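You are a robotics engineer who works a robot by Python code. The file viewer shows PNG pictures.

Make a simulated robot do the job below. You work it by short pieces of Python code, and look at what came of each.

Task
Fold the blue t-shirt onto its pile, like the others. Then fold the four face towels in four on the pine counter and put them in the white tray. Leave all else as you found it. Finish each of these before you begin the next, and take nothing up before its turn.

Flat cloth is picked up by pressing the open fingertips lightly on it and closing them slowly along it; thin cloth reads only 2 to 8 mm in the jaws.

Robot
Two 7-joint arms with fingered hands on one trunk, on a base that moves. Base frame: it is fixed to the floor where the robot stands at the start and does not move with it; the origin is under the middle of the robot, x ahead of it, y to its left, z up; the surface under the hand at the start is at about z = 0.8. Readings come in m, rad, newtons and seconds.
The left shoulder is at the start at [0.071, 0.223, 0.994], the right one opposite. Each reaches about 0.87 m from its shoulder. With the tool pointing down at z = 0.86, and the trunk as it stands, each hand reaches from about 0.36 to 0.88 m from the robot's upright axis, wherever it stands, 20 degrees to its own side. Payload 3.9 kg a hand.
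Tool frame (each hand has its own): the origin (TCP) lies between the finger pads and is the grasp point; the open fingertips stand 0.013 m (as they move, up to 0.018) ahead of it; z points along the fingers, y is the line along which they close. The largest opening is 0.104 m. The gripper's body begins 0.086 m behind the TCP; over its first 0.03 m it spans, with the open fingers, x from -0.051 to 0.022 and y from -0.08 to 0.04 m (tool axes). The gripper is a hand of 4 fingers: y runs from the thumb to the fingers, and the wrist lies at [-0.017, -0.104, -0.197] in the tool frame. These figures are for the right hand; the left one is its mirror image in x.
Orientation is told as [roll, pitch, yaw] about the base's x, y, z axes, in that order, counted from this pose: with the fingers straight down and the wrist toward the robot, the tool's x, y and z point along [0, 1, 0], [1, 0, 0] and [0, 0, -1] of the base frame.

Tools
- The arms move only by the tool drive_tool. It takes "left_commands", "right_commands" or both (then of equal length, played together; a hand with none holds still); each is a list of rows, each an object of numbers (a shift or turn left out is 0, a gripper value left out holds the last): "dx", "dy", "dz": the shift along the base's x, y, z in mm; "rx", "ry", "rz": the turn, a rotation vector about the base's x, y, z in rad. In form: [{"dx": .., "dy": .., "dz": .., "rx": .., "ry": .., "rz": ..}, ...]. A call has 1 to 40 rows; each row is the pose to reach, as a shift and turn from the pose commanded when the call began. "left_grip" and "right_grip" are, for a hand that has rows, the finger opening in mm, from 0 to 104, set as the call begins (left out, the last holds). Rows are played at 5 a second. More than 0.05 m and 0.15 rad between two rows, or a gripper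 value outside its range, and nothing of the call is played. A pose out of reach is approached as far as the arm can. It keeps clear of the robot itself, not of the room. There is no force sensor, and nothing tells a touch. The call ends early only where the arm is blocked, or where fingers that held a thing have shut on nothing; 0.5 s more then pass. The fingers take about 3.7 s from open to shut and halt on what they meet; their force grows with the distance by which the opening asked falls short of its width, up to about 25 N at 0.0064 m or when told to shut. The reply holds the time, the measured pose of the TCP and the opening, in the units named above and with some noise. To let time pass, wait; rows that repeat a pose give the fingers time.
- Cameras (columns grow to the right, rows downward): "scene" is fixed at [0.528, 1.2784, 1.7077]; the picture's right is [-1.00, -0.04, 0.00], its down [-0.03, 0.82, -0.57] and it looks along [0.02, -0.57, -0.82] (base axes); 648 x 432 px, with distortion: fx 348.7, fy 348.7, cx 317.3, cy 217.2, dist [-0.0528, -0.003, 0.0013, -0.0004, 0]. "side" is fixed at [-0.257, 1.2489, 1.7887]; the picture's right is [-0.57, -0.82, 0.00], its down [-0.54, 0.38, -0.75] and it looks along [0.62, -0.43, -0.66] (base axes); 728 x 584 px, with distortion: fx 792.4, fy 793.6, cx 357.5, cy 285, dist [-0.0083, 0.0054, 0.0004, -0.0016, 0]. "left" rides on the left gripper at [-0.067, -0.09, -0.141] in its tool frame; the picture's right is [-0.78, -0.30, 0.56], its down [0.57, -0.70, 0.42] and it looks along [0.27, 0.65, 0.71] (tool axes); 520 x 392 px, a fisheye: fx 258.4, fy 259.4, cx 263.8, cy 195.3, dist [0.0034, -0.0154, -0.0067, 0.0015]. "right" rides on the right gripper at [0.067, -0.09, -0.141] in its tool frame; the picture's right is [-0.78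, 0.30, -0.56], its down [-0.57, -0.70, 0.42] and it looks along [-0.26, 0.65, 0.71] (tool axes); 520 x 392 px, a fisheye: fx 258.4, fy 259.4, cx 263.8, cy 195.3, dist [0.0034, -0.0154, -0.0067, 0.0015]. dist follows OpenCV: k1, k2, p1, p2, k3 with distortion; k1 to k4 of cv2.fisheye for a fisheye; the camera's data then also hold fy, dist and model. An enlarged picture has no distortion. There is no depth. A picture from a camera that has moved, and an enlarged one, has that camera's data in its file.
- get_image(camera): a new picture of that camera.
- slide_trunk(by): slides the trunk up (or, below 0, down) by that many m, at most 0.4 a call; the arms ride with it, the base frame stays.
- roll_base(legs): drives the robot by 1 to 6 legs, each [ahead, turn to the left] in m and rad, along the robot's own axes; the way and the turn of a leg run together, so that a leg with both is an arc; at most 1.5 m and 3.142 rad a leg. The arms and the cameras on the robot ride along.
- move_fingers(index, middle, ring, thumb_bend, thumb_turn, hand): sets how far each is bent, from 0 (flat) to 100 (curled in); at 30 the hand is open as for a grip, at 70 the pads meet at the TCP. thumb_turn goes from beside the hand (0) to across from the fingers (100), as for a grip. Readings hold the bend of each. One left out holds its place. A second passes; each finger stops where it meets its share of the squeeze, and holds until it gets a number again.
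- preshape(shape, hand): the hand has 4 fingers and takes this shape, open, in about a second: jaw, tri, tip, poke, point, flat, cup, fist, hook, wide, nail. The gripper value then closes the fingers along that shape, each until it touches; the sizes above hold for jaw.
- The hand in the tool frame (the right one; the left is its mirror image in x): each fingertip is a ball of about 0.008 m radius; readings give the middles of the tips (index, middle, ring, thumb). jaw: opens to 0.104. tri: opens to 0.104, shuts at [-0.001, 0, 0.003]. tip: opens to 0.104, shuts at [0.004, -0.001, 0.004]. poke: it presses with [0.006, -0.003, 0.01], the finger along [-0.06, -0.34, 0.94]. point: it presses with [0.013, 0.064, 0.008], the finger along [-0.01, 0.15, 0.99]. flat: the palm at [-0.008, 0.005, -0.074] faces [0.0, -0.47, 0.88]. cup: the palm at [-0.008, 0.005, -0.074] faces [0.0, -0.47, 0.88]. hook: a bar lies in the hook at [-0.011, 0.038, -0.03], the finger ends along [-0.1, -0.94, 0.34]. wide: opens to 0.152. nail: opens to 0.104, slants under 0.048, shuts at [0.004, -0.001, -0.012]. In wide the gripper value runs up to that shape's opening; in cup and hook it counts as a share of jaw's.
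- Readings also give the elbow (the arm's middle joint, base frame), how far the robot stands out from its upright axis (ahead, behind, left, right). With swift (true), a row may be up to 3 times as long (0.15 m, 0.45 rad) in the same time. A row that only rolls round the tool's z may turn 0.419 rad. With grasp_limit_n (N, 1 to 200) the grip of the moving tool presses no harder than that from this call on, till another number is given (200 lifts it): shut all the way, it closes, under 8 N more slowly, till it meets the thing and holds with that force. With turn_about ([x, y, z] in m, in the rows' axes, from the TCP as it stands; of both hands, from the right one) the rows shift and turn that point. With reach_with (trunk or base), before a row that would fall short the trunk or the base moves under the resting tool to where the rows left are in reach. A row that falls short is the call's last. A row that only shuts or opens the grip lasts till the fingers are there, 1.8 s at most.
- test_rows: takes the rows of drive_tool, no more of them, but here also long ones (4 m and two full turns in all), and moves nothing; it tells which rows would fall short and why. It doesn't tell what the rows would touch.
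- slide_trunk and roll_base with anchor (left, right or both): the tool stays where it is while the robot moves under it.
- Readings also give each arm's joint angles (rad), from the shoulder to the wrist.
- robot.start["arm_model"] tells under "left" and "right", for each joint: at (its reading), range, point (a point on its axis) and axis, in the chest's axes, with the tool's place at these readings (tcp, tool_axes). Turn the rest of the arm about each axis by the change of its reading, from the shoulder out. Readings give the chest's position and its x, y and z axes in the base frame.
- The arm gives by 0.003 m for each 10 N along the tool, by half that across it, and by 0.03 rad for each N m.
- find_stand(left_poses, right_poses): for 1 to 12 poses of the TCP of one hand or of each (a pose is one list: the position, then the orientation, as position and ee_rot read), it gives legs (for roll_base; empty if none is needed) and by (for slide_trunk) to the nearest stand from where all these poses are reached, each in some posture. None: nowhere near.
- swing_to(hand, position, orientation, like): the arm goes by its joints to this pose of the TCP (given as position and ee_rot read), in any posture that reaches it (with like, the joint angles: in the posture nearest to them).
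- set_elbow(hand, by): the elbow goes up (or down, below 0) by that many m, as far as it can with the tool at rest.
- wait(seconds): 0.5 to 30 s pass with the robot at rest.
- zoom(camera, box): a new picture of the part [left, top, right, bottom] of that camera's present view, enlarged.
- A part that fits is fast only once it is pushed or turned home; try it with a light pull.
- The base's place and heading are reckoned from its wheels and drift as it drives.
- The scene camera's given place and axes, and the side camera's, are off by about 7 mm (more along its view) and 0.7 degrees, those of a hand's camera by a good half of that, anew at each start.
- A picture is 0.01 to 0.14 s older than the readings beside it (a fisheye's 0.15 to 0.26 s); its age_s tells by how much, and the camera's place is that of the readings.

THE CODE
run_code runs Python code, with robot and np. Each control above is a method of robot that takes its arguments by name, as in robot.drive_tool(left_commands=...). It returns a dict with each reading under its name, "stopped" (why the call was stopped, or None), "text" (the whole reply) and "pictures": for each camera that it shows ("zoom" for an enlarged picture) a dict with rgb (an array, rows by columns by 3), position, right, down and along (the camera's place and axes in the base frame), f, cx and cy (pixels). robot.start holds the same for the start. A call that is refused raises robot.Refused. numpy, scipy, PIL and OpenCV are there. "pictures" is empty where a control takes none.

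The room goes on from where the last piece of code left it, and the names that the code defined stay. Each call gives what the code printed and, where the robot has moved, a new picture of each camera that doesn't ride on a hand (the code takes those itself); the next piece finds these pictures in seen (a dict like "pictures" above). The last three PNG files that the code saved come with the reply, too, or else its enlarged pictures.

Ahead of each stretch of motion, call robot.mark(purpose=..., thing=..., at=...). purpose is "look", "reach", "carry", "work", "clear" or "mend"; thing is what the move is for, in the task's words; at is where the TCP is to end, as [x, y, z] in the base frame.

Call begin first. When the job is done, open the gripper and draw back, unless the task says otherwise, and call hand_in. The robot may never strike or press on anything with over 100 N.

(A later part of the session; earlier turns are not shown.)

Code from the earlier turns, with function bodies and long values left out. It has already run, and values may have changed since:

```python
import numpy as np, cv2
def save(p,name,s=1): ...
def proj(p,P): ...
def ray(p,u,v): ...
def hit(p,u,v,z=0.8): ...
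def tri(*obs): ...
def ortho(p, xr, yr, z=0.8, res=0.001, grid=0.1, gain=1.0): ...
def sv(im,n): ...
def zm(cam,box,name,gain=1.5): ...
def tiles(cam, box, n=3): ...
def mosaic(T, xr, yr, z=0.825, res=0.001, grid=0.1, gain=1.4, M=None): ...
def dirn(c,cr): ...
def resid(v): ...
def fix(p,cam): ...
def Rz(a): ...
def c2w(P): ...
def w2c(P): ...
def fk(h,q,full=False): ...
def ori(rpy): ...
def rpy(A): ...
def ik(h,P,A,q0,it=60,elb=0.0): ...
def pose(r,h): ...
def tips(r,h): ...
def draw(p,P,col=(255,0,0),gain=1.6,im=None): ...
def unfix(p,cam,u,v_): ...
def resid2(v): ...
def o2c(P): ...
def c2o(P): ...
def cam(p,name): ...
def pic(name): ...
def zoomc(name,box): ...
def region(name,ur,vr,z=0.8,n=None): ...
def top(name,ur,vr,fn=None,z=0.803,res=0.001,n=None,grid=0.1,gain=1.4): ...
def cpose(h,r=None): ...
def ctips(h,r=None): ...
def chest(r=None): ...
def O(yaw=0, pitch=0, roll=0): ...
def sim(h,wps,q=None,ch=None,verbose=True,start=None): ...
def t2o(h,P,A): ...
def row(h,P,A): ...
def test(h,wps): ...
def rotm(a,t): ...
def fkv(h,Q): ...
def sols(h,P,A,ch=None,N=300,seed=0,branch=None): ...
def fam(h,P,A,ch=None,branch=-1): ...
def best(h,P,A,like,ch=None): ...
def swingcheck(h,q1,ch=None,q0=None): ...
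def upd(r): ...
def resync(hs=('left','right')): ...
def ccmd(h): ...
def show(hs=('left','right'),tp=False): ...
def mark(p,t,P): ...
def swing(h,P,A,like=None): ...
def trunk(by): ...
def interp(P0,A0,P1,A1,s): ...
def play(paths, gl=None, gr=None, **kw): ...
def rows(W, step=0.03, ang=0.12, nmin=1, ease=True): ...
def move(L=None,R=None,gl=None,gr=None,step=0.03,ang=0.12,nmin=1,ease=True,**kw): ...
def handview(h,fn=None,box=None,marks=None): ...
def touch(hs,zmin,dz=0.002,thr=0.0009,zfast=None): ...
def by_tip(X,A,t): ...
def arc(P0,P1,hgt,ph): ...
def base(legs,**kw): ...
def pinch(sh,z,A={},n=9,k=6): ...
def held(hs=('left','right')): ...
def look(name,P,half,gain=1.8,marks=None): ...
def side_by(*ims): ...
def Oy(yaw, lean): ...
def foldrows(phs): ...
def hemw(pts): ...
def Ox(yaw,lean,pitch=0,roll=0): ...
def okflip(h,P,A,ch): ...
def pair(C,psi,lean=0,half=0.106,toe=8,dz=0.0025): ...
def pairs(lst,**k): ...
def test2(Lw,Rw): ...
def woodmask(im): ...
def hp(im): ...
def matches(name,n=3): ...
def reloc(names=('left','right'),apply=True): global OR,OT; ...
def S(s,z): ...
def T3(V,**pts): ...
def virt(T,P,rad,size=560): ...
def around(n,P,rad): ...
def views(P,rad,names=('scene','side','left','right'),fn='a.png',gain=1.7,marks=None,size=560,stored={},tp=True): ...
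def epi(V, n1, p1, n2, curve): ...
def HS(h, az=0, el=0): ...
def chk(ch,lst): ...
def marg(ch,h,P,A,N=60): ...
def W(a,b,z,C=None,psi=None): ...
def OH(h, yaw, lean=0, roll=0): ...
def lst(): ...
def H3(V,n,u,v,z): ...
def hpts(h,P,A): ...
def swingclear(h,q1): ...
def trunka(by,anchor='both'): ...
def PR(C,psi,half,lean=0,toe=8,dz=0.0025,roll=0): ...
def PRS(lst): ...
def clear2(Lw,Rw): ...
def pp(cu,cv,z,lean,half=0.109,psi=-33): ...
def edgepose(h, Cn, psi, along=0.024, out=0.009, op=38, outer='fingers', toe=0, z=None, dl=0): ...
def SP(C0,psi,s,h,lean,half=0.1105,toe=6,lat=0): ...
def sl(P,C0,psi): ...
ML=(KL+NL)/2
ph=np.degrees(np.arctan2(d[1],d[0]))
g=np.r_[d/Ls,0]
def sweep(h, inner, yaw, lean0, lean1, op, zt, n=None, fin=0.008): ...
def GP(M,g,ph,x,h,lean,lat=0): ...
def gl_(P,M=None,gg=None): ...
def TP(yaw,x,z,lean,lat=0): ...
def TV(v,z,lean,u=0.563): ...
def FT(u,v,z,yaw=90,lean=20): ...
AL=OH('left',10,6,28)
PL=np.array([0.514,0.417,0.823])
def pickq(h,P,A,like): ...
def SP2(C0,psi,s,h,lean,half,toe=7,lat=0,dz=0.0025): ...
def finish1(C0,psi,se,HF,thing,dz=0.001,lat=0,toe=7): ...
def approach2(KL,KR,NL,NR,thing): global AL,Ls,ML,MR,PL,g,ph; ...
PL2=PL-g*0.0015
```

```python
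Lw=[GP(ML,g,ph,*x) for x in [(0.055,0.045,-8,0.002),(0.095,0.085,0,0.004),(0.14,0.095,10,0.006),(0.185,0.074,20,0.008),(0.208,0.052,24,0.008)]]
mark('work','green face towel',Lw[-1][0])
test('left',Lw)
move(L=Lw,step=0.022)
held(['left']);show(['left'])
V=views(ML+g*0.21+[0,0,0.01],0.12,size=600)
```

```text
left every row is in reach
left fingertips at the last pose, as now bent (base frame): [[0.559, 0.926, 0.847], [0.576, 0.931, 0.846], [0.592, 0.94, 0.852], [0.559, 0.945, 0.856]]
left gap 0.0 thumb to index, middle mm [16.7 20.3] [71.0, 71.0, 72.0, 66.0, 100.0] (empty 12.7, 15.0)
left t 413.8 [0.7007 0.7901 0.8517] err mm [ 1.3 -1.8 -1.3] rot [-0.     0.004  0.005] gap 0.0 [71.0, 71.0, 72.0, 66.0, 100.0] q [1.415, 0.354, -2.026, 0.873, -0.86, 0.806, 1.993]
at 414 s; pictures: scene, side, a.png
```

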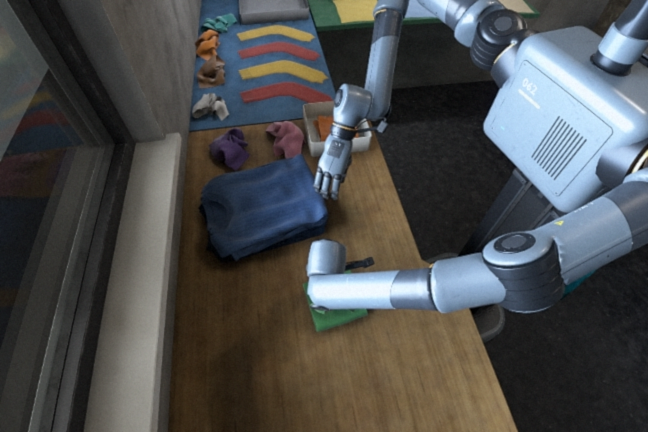

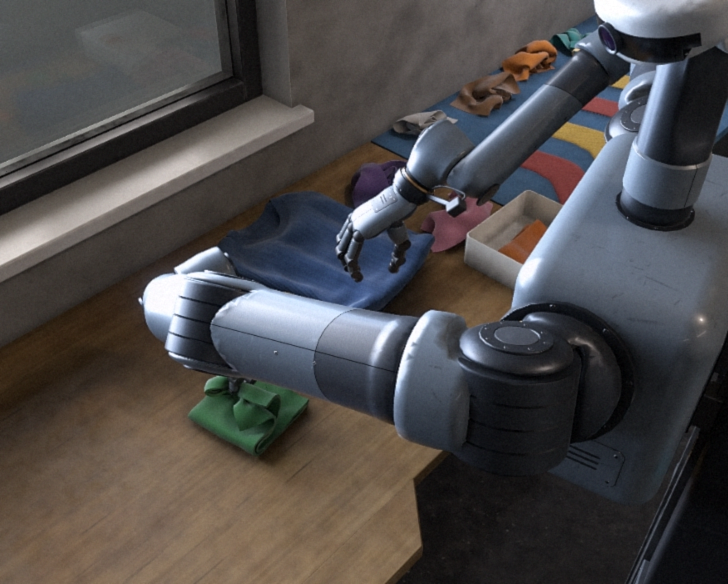

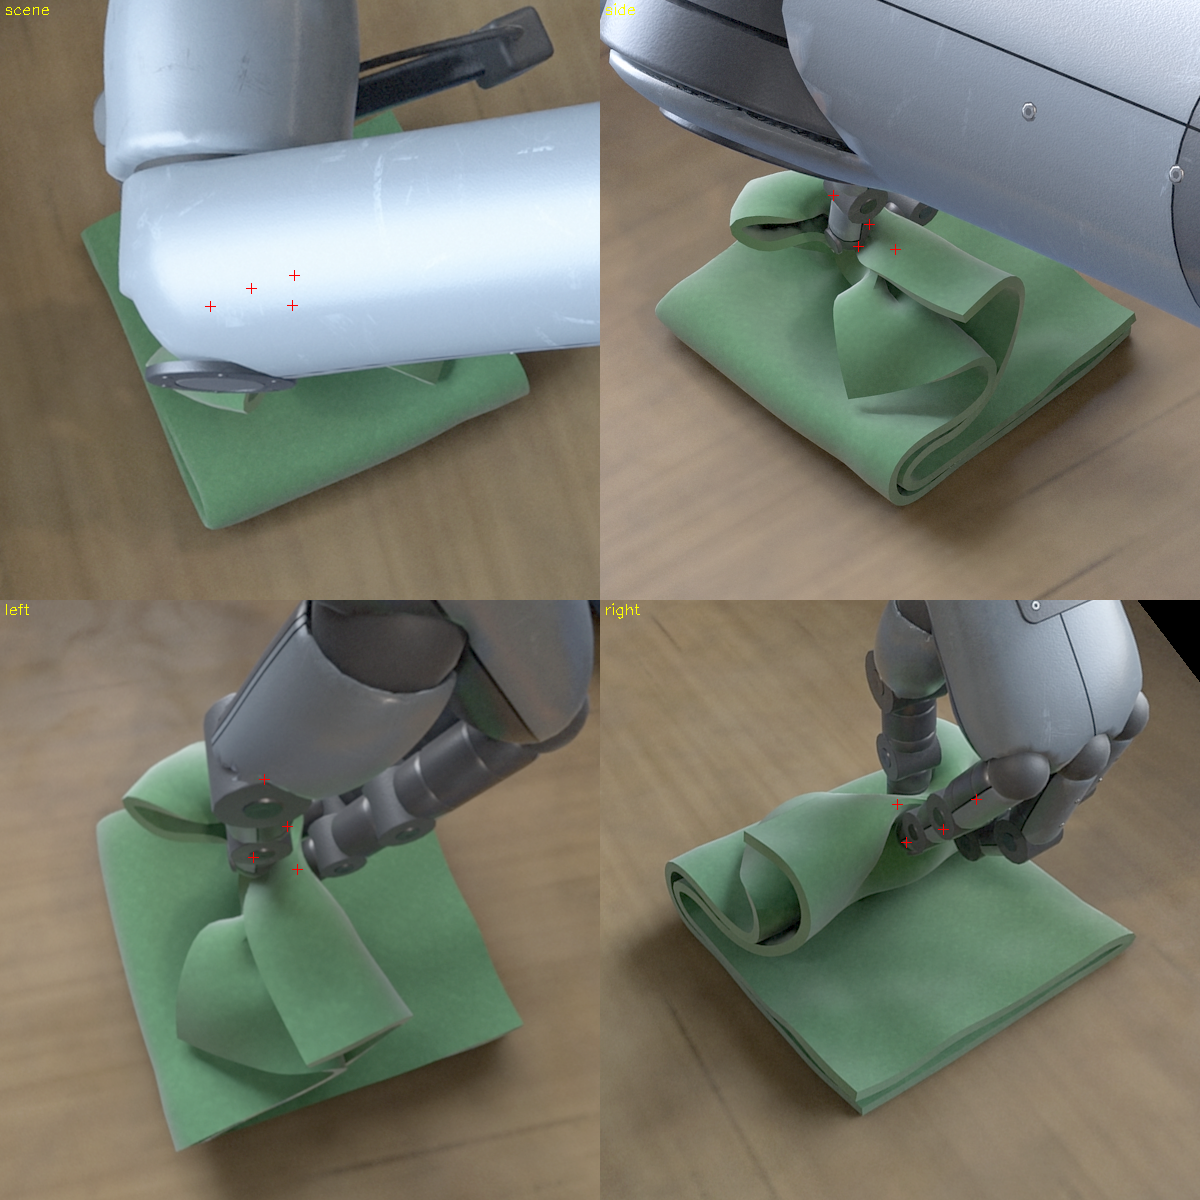

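```python
for nm,pts in [('spine near',dict(side=(890,492),left=(177,1148),right=(667,866))),('spine far',dict(side=(657,310),left=(98,822),scene=(207,524))),('end near',dict(side=(1136,318),left=(521,1022),right=(858,1093))),('end far',dict(scene=(82,235),right=(1134,933)))]:
    X=T3(V,**pts);print(nm,gl_(X))
print(gl_(H3(V,'scene',82,235,0.808)),gl_(H3(V,'scene',207,524,0.81)),gl_(H3(V,'scene',528,388,0.81)))
print(gl_(cpose('left')[0]),[gl_(t) for t in ctips('left')])
X=T3(V,side=(966,320),left=(308,1062),right=(746,833));print('top corner',gl_(X))
X=T3(V,side=(848,398),left=(178,1035));print('low corner',gl_(X))
X=T3(V,side=(732,220),left=(124,800));print('crease end',gl_(X))
```

```text
[0.6141 0.8489 0.8226] res mm [1.2 2.2 2.8]
spine near [ 0.1397 -0.0686  0.0216]
[0.7493 0.8673 0.8096] res mm [1.  2.  1.1]
spine far [0.1404 0.0679 0.0086]
[0.6311 0.7159 0.8158] res mm [0.4 2.6 2.6]
end near [ 0.2737 -0.0703  0.0148]
[0.7691 0.7346 0.8089] res mm [0.4 0.4]
end far [0.2745 0.069  0.0079]
[0.2752 0.0692 0.007 ] [0.141  0.0688 0.009 ] [ 0.1428 -0.07    0.009 ]
[0.21   0.009  0.0507] [array([0.21  , 0.0027, 0.0462]), array([0.2119, 0.0197, 0.0457]), array([0.2097, 0.038 , 0.05  ]), array([0.1963, 0.0091, 0.0534])]
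[0.633  0.7993 0.8696] res mm [0.9 2.2 1.8]
top corner [ 0.1914 -0.0568  0.0686]
[0.6495 0.8414 0.8356] res mm [1.9 1.9]
low corner [ 0.152  -0.0346  0.0346]
[0.7259 0.8421 0.8661] res mm [3.2 3.2]
crease end [0.1621 0.0412 0.0651]
at 414 s; pictures: none, as the robot has not moved
```

```python
lt=0.007
Lw=[GP(ML,g,ph,*x) for x in [(0.223,0.04,25,lt),(0.233,0.031,24,lt)]]
move(L=Lw,step=0.012)
V=views(ML+g*0.21+[0,0,0.01],0.12,size=600,fn='b.png')
rel=[(0.233,0.031,22),(0.232,0.032,19),(0.232,0.032,16),(0.234,0.032,14),(0.243,0.032,13),(0.257,0.032,13),(0.271,0.033,13),(0.285,0.036,12),(0.295,0.048,11),(0.297,0.07,10)]
held(['left'])
```

```text
left gap 0.0 thumb to index, middle mm [16.7 20.3] [71.0, 71.0, 72.0, 66.0, 100.0] (empty 12.7, 15.0)
at 415 s; pictures: scene, side, b.png
```

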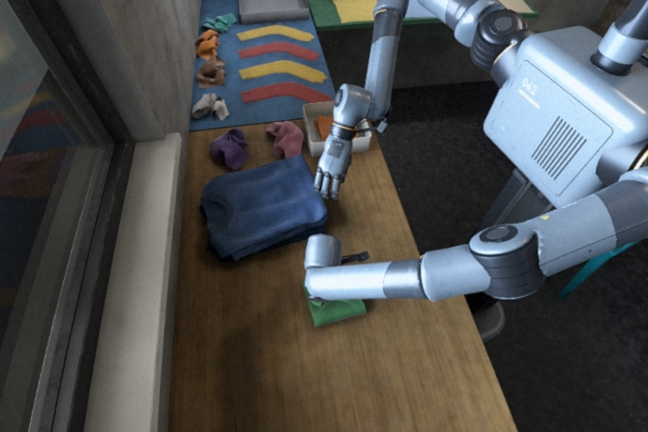

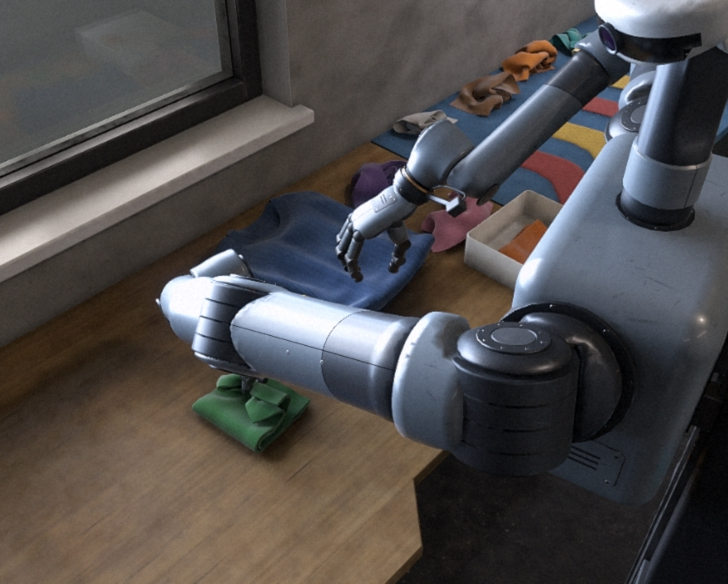

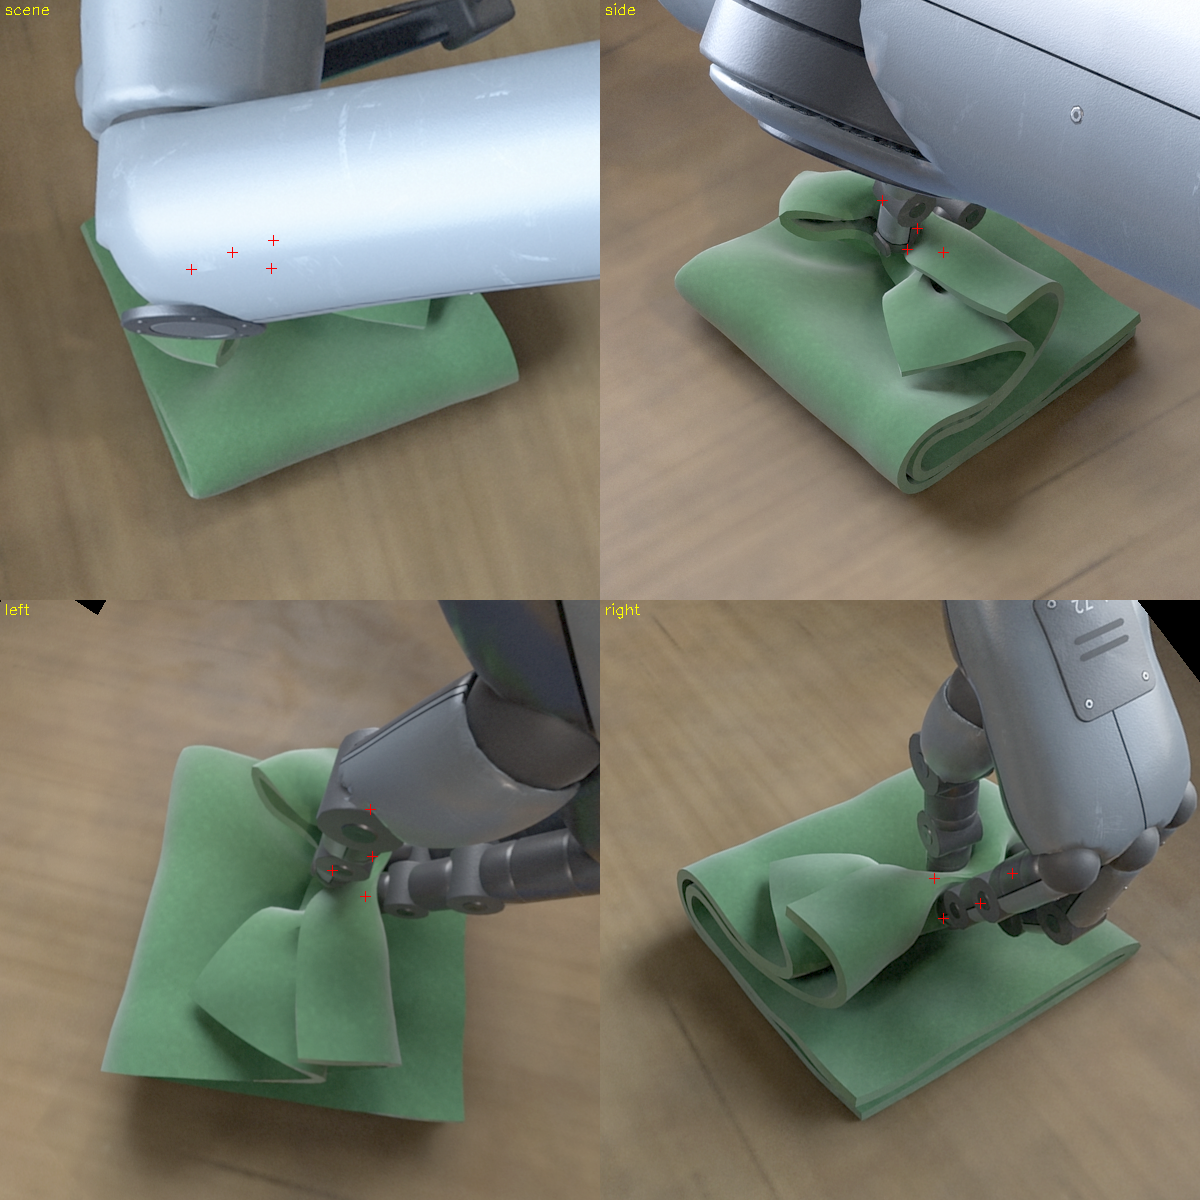

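```python
rel=[(0.233,0.031,22),(0.232,0.031,19),(0.232,0.031,16),(0.234,0.031,14),(0.243,0.031,13),(0.257,0.031,13),(0.271,0.032,13),(0.285,0.035,12),(0.295,0.048,11),(0.297,0.07,10)]
Lw=[GP(ML,g,ph,*x,lt) for x in rel]
mark('clear','green face towel',Lw[-1][0])
play({'left':Lw},gl=34)
show(['left'])
V=views(ML+g*0.21+[0,0,0.01],0.12,size=600)
```

```text
left t 417.7 [0.7121 0.7023 0.87  ] err mm [ 1.1 -1.4 -1. ] rot [0.003 0.    0.004] gap 0.0346 [57.0, 57.0, 57.0, 57.0, 100.0] q [1.349, 0.295, -1.869, 0.834, -0.768, 0.75, 1.897]
at 418 s; pictures: scene, side, a.png
```

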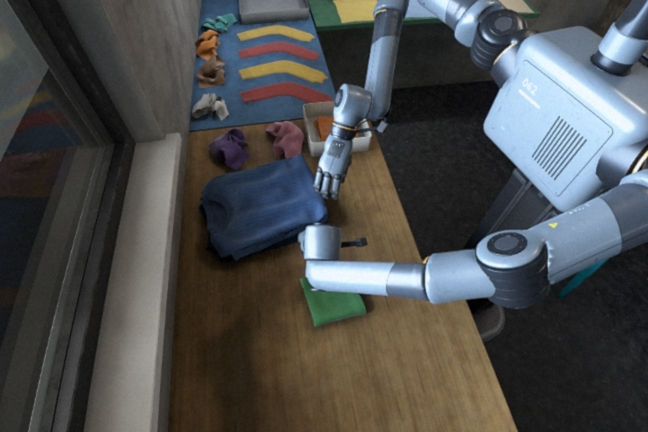

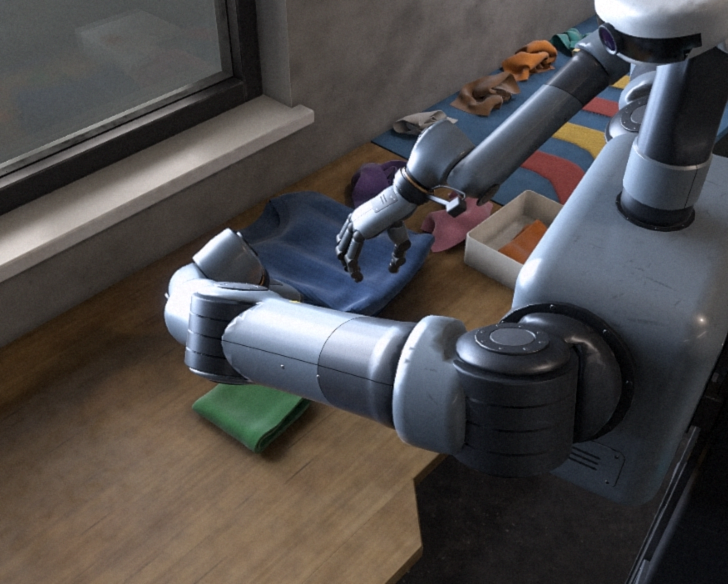

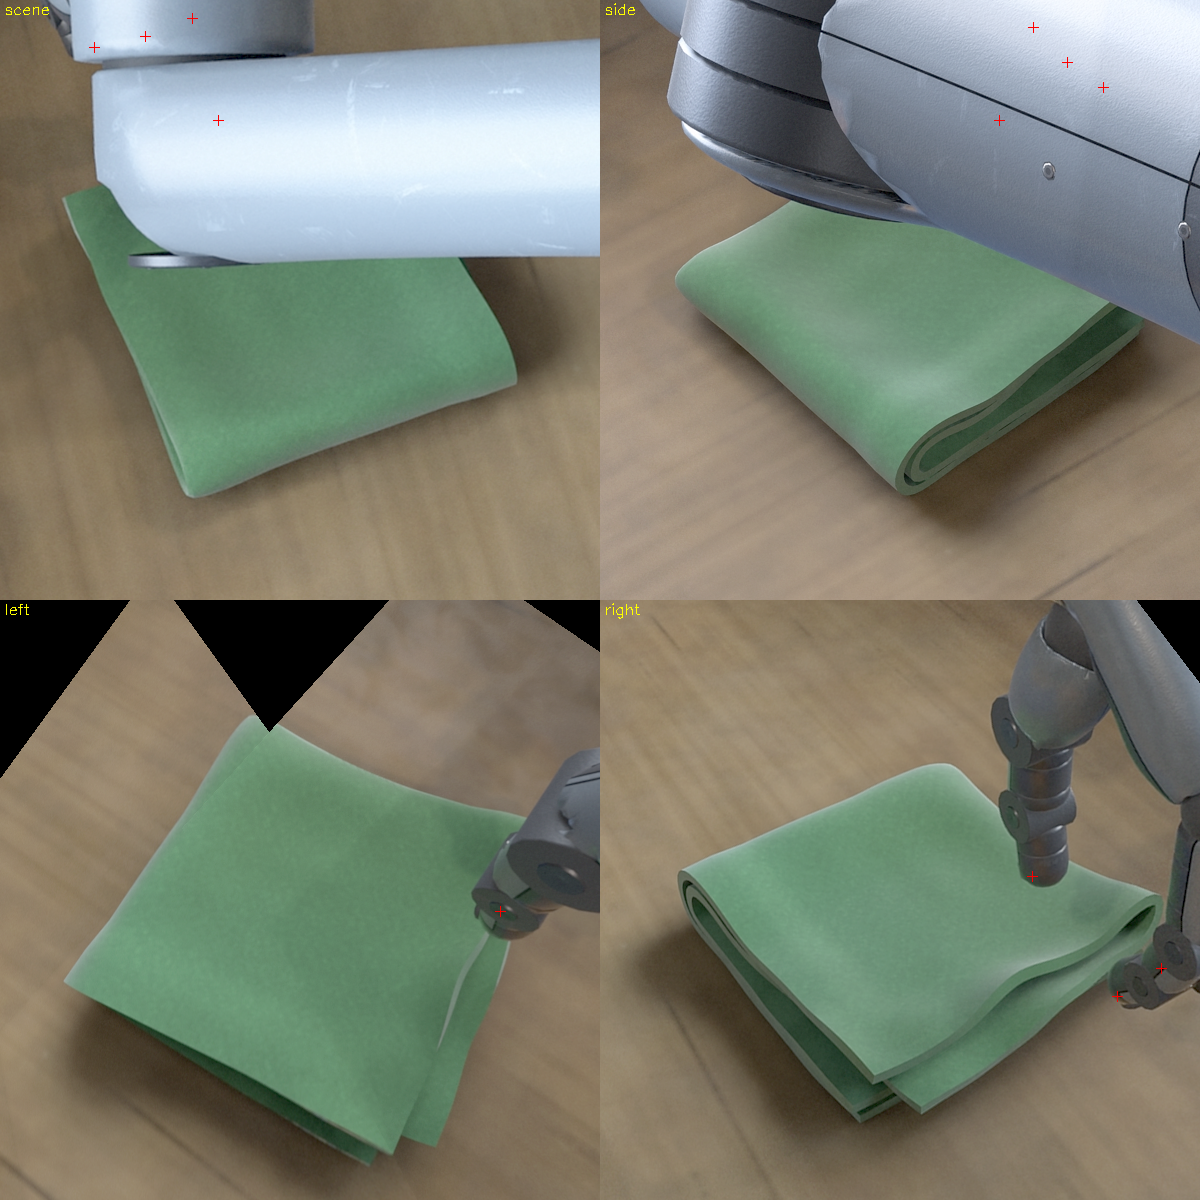

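```python
SN=T3(V,side=(897,484),left=(66,982),right=(678,878));print(gl_(SN))
SF=T3(V,side=(676,279),scene=(190,494));print(gl_(SF))
for nm,pts in [('top near',dict(left=(392,1154),right=(874,1078))),('2nd near',dict(left=(436,1145),right=(922,1108))),('bottom near',dict(left=(370,1163),right=(859,1110))),('far top',dict(scene=(63,199),right=(1160,897)))]:
    X=T3(V,**pts);print(nm,gl_(X))
print(H3(V,'scene',517,378,0.815),H3(V,'scene',190,496,0.812),H3(V,'scene',350,437,0.812))
print([k for k in ('MS','phs','fs','PRr') if k in globals()],globals().get('MS'),globals().get('phs'),globals().get('PRr'))
```

```text
[0.6167 0.8437 0.82  ] res mm [0.6 2.1 2.3]
[ 0.1452 -0.0667  0.019 ]
[0.754  0.8554 0.8177] res mm [0.2 0.2]
[0.1528 0.0708 0.0167]
[0.6351 0.711  0.8276] res mm [2.2 2.2]
top near [ 0.2792 -0.067   0.0266]
[0.6461 0.698  0.8189] res mm [2.2 2.2]
2nd near [ 0.2936 -0.058   0.0179]
[0.6288 0.7125 0.8123] res mm [3.2 3.2]
bottom near [ 0.2768 -0.0731  0.0113]
[0.7728 0.7281 0.8323] res mm [1. 1.]
far top [0.2815 0.0717 0.0313]
[0.6171 0.842  0.815 ] [0.754  0.8546 0.812 ] [0.6872 0.8475 0.812 ]
['MS', 'phs', 'fs', 'PRr'] [0.6853 0.8708 0.8154] 97.41743284079081 [0.7292 0.8098 0.817 ]
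at 418 s; pictures: none, as the robot has not moved
```

```python
MS=np.array([0.6855,0.849,0.815]);phs=95.0;fs=np.array([np.cos(np.radians(phs)),np.sin(np.radians(phs)),0])
PRr=MS+fs*(0.012-0.029);PRr[2]=0.8215;AR=Oy(phs,13)
Lw=[((0.70,0.80,0.95),Oy(-60,5)),((0.67,0.97,1.0),OH('left',-20,0,18)),((0.65,1.10,1.02),OH('left',20,0,35)),((0.65,1.10,1.02),OH('left',20,0,35))]
Rw=[((0.648,0.565,0.98),Oy(60,2)),((0.665,0.68,0.95),Oy(76,7)),(PRr+[0,-0.012,0.075],Oy(phs-3,12)),(PRr+[0,0,0.032],AR)]
clear2(Lw,Rw)
mark('reach','green face towel',PRr)
if test2(Lw,Rw):move(Lw,Rw,gl=38,gr=42,step=0.035,ang=0.14)
show(tp=True)
V=views(MS,0.09,marks=[MS])
```

```text
hand clearance [np.float64(0.171), np.float64(0.235), np.float64(0.239), np.float64(0.244)]
every row is in reach
left t 421.7 [0.6508 1.0981 1.019 ] err mm [ 0.8 -1.9 -1. ] rot [-0.008  0.001 -0.003] gap 0.0382 [55.0, 55.0, 56.0, 55.0, 100.0] q [0.995, 1.642, -1.628, 1.751, -0.103, 0.188, 2.457]
    tips [[-0.0083, 0.027, 0.0044], [0.0107, 0.0274, 0.0045], [0.0317, 0.0279, 0.0003], [-0.0005, -0.0267, 0.0031]] z [1.0201 1.009  1.0003 1.0169]
right t 421.7 [0.6866 0.832  0.8532] err mm [-0.3 -0.1 -0.3] rot [ 0.002  0.002 -0.004] gap 0.042 [54.0, 53.0, 54.0, 54.0, 100.0] q [1.356, 0.41, -1.756, 1.292, 1.714, -0.635, -0.38]
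    tips [[0.0082, 0.0288, 0.0039], [-0.0107, 0.0288, 0.004], [-0.0322, 0.029, 0.0007], [-0.0007, -0.0298, 0.0034]] z [0.843  0.8429 0.846  0.8565]
at 422 s; pictures: scene, side, a.png
```

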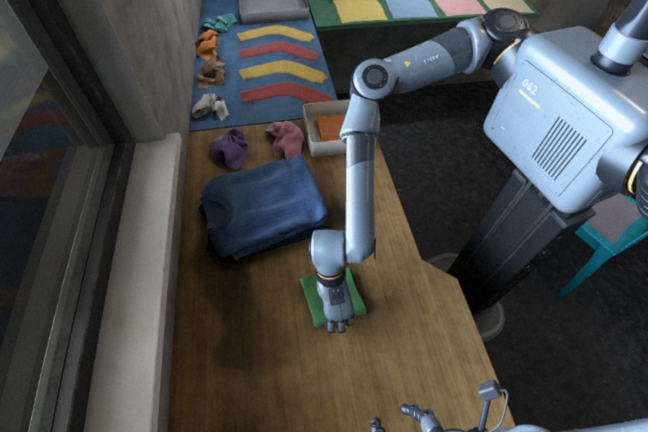

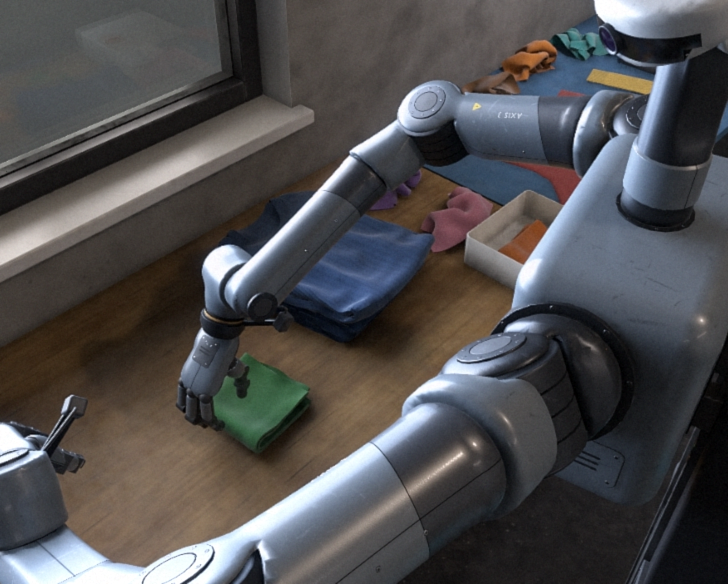

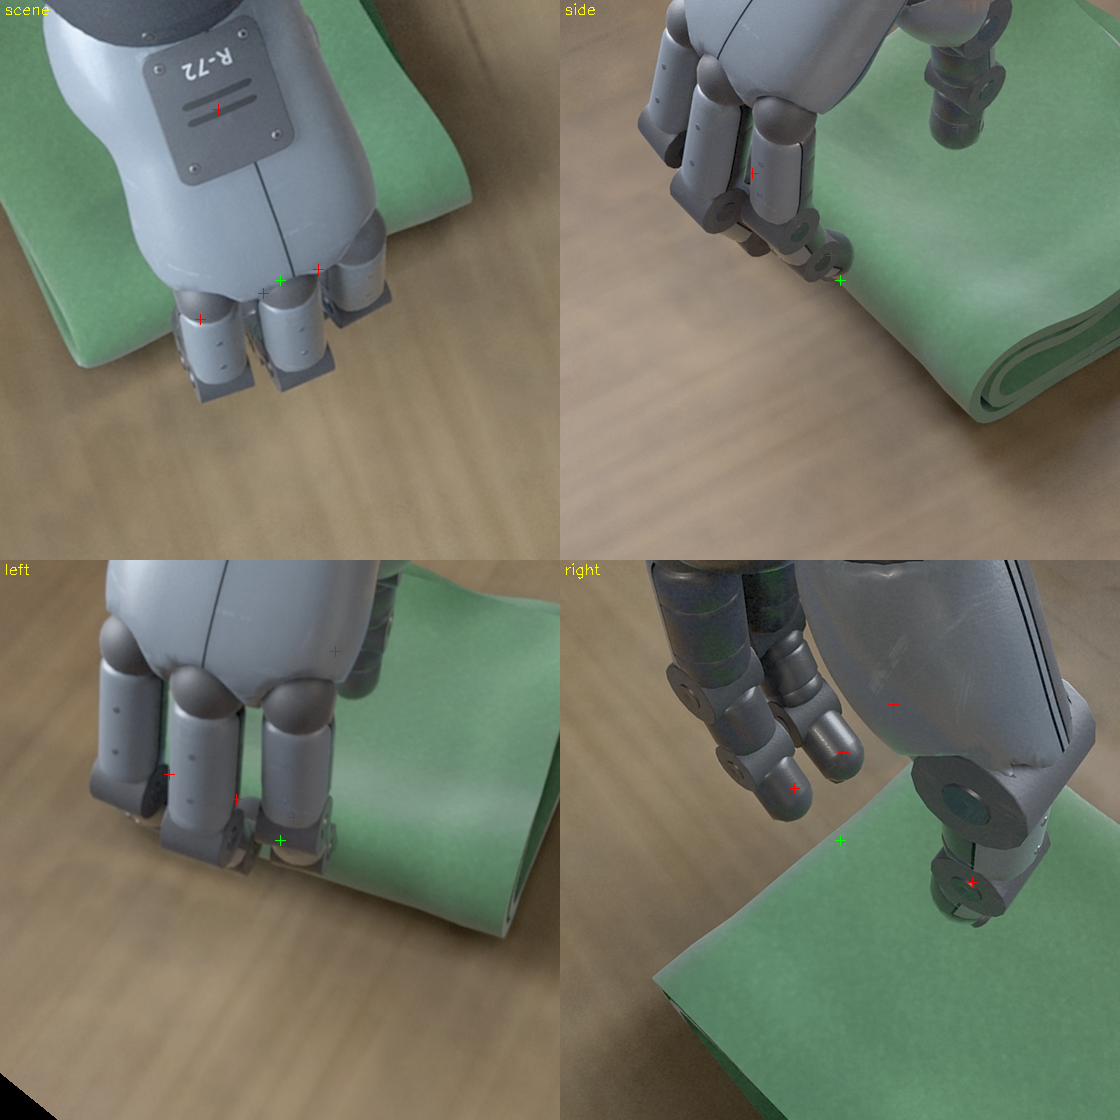

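```python
move(R=[(PRr+fs*0.001,AR)],step=0.012)
show(['right'],tp=True)
V=views(MS,0.07,marks=[MS],names=('side','right','left'))
```

```text
right t 423.0 [0.6868 0.8335 0.8212] err mm [-0.1  0.4 -0.3] rot [ 0.002  0.002 -0.004] gap 0.042 [54.0, 53.0, 54.0, 54.0, 100.0] q [1.288, 0.344, -1.745, 1.18, 1.707, -0.627, -0.438]
    tips [[0.0082, 0.0288, 0.0039], [-0.0107, 0.0288, 0.004], [-0.0322, 0.029, 0.0007], [-0.0007, -0.0298, 0.0034]] z [0.811  0.8109 0.814  0.8245]
at 423 s; pictures: scene, side, a.png
```

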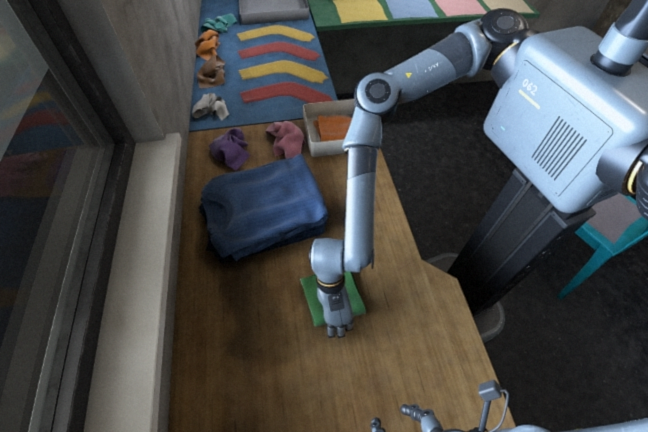

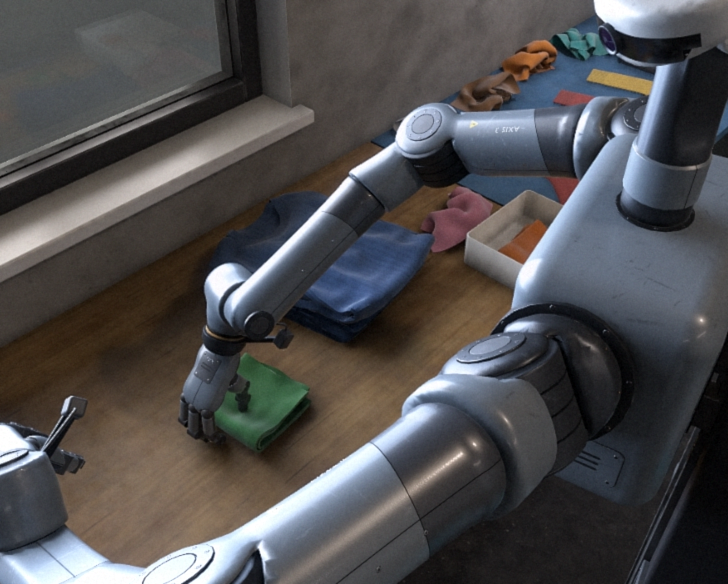

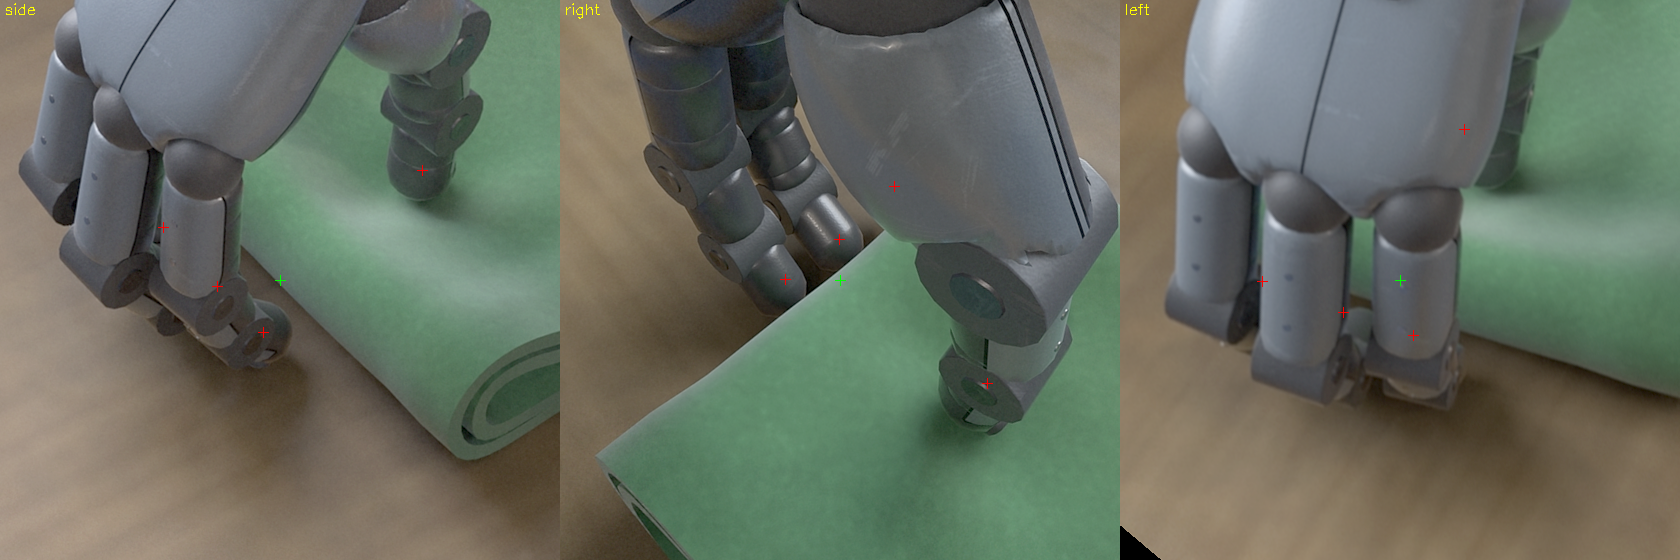

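```python
play({'right':sweep('right','thumb',phs,12,18,42,0.8215,fin=0.013)},gr=0)
held(['right']);show(['right'],tp=True)
V=views(MS-fs*0.04,0.11,names=('side','right','left'))
```

```text
right gap 0.0006 thumb to index, middle mm [25.5 24.9] [70.0, 70.0, 71.0, 62.0, 100.0] (empty 12.7, 15.0)
right t 425.5 [0.6885 0.8168 0.8211] err mm [ 0.4 -0.4  0.4] rot [ 0.003 -0.005 -0.002] gap 0.0006 [70.0, 70.0, 71.0, 62.0, 100.0] q [1.314, 0.34, -1.784, 1.192, 1.674, -0.679, -0.38]
    tips [[0.0069, 0.0057, 0.0049], [-0.0113, 0.0052, 0.0052], [-0.0287, 0.0013, 0.0011], [-0.0024, -0.0179, 0.0026]] z [0.8147 0.8146 0.8198 0.8241]
at 425 s; pictures: scene, side, a.png
```

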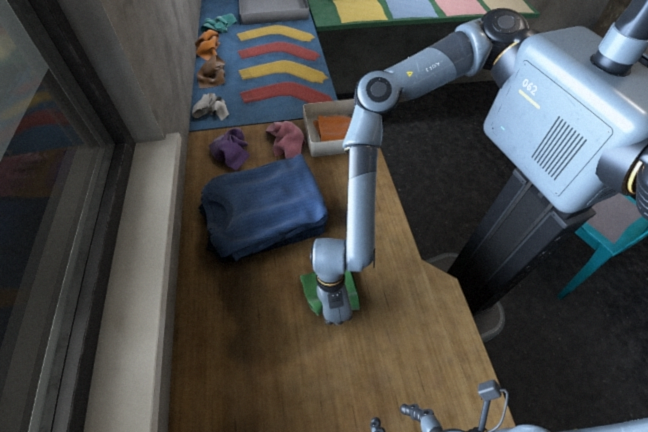

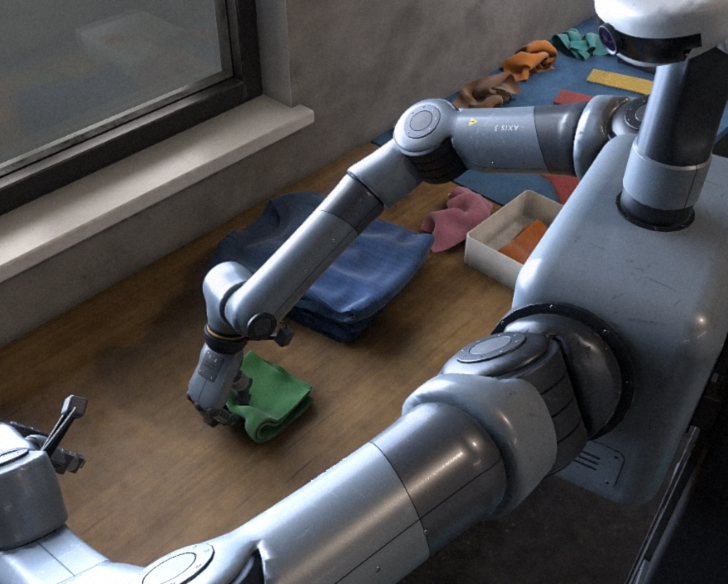

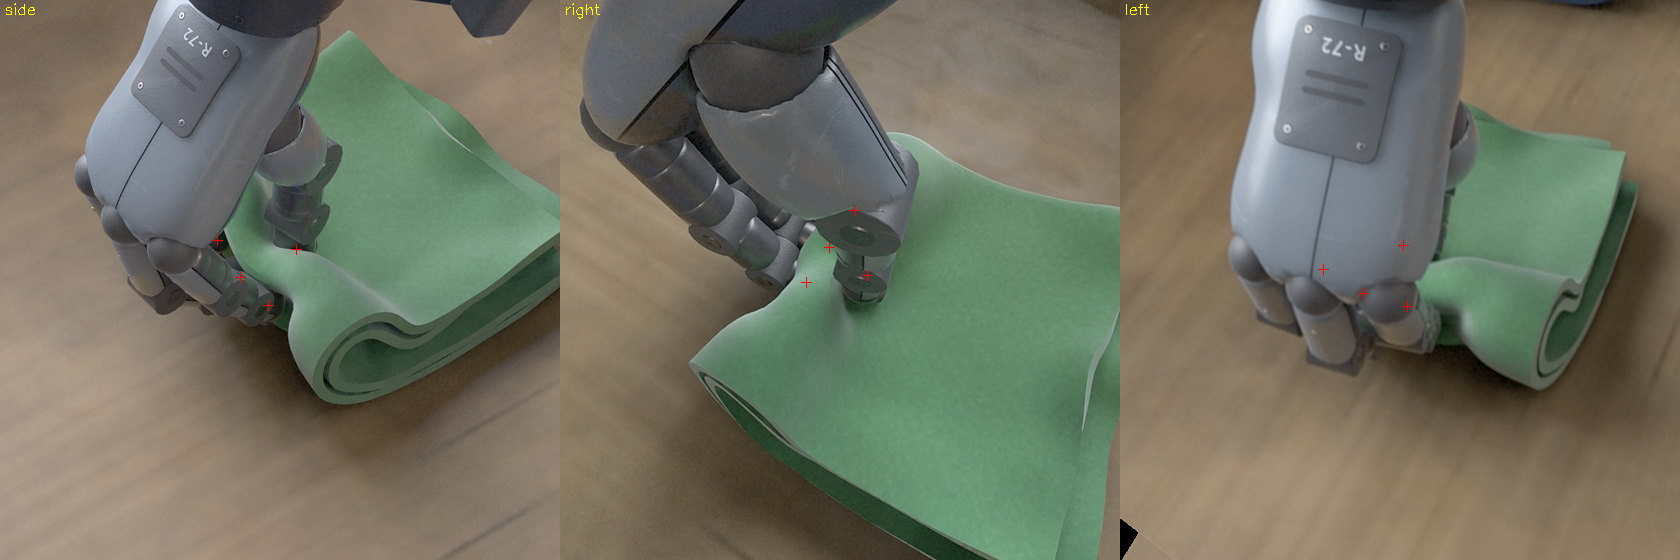

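```python
Rw=[((0.688,0.822,0.87),Oy(95,18)),((0.688,0.77,0.97),Oy(94,18)),((0.675,0.58,1.05),Oy(92,19)),((0.61,0.32,1.055),Oy(90,20)),TV(0.17,1.045,22)]
mark('carry','green face towel',TV(0.19,0.855,9)[0])
test('right',Rw)
move(R=Rw,step=0.032,ang=0.12)
held(['right']);show(['right'])
V=views(np.array([0.568,0.155,0.92]),0.17,names=('scene','side','right'))
```

```text
right every row is in reach
right fingertips at the last pose, as now bent (base frame): [[0.553, 0.297, 1.038], [0.571, 0.3, 1.038], [0.589, 0.302, 1.044], [0.566, 0.278, 1.049]]
right gap 0.0 thumb to index, middle mm [24.5 24.2] [70.0, 70.0, 71.0, 63.0, 100.0] (empty 12.7, 15.0)
right t 431.2 [0.5634 0.17   1.0449] err mm [ 0.4  0.  -0.1] rot [0.004 0.    0.003] gap 0.0 [70.0, 70.0, 71.0, 63.0, 100.0] q [1.56, 2.304, -1.943, 2.002, 2.009, -1.21, -1.532]
at 432 s; pictures: scene, side, a.png
```

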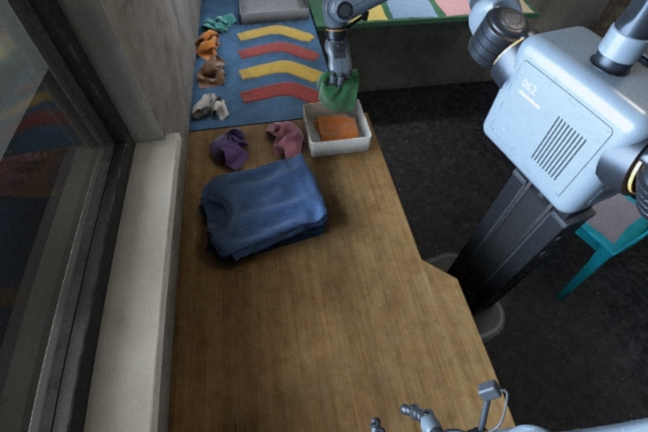

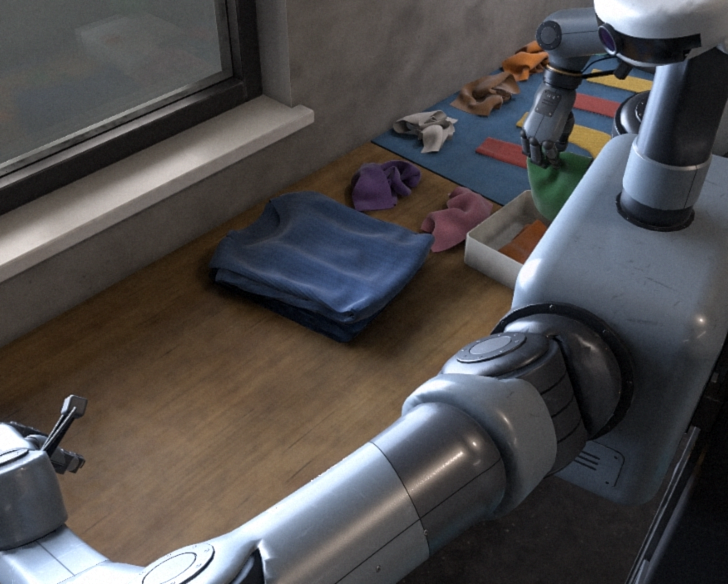

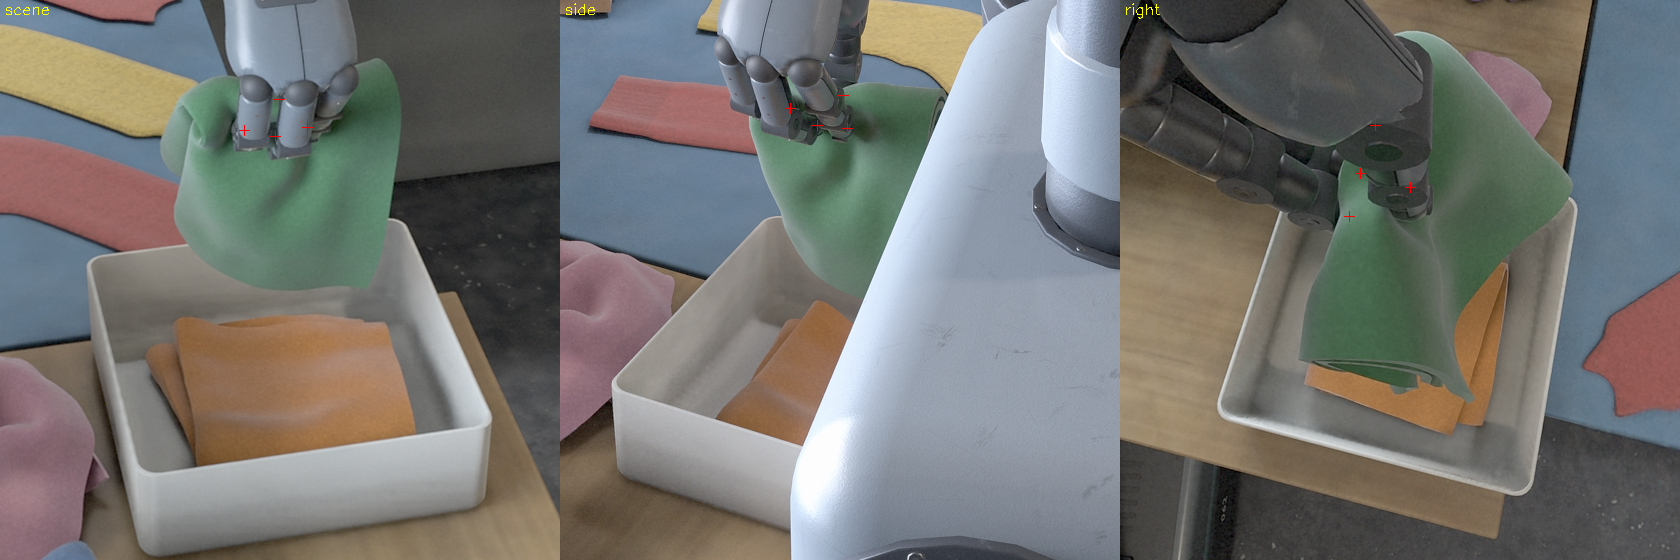

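```python
V=views(np.array([0.563,0.15,0.98]),0.11,names=('scene','side','right'),size=600)
```

```text
at 432 s; pictures: a.png
```

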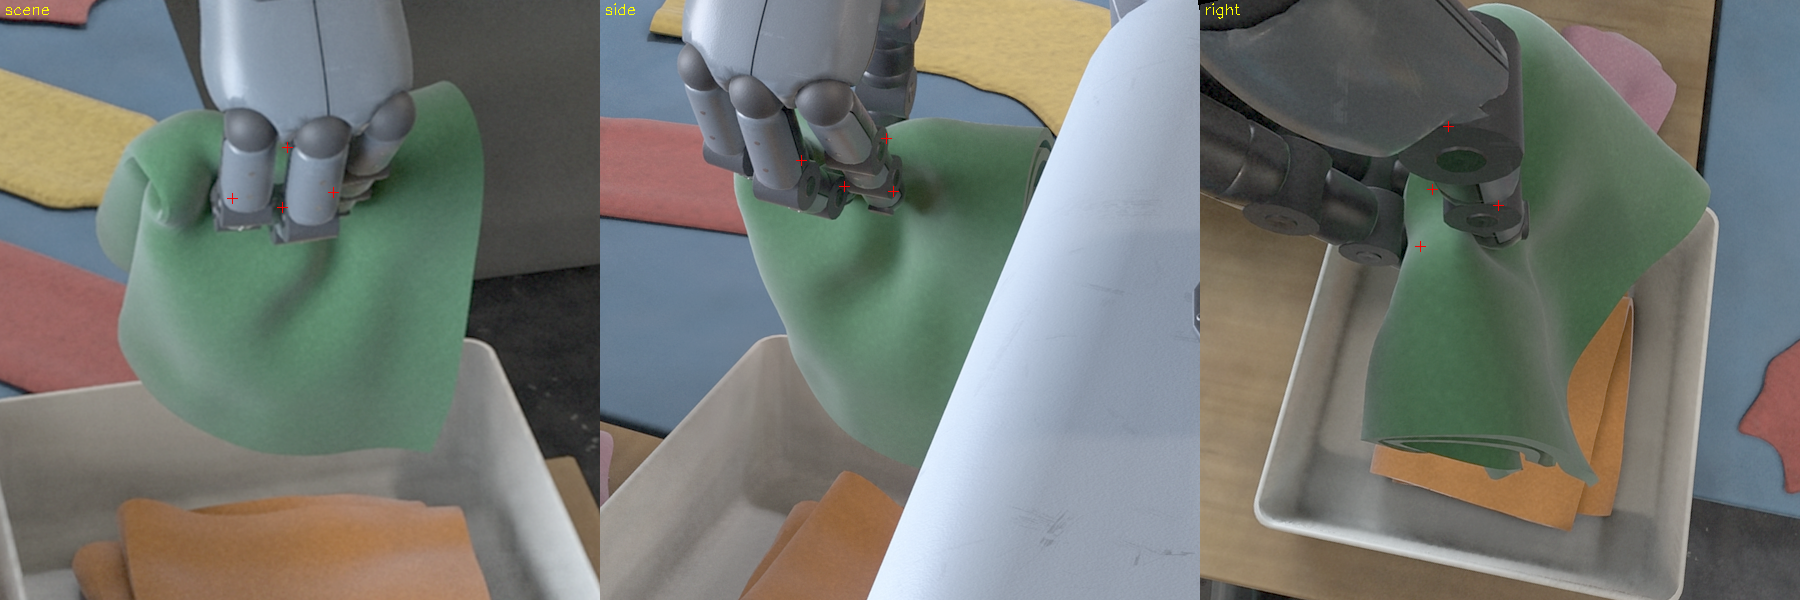

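```python
X=epi(V,'right',(1709,195),'scene',[(128,265),(100,250),(96,220),(110,180),(130,145)])
X=T3(V,right=(1492,478),scene=(432,452))
X=epi(V,'right',(1594,484),'scene',[(432,452),(460,370),(475,280),(484,180)])
X=epi(V,'right',(1594,484),'scene',[(432,452),(300,455),(200,420),(120,340)])
X=epi(V,'right',(1709,195),'scene',[(432,452),(300,455),(200,420),(120,340),(128,265)])
print('orange',H3(V,'scene',462,508,0.822),H3(V,'scene',122,503,0.825),H3(V,'right',1371,472,0.825),H3(V,'right',1572,529,0.82),H3(V,'right',1611,516,0.81),H3(V,'right',1633,298,0.81))
```

```text
(1709, 195) [0.6257 0.0766 0.9706] res 0.1 [ 98. 231.]
[0.5059 0.1413 0.8921] res mm [2.7 2.7]
(1594, 484) [0.5039 0.0927 0.856 ] res 8.4 [432. 452.]
(1594, 484) [0.5123 0.0892 0.8526] res 0.4 [388. 453.]
(1709, 195) [0.6216 0.0798 0.9628] res 8.5 [128. 265.]
orange [0.482  0.0937 0.822 ] [0.6185 0.0634 0.825 ] [0.4951 0.2118 0.825 ] [0.487  0.0935 0.82  ] [0.4983 0.0712 0.81  ] [0.6332 0.0764 0.81  ]
at 432 s; pictures: none, as the robot has not moved
```

```python
Rw=[TV(*x) for x in [(0.145,1.012,23),(0.122,0.982,24),(0.102,0.962,25),(0.103,0.945,25)]]
move(R=Rw,step=0.02)
V=views(np.array([0.565,0.13,0.88]),0.13,names=('scene','side','right'),size=600)
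```

```text
at 434 s; pictures: scene, side, a.png
```

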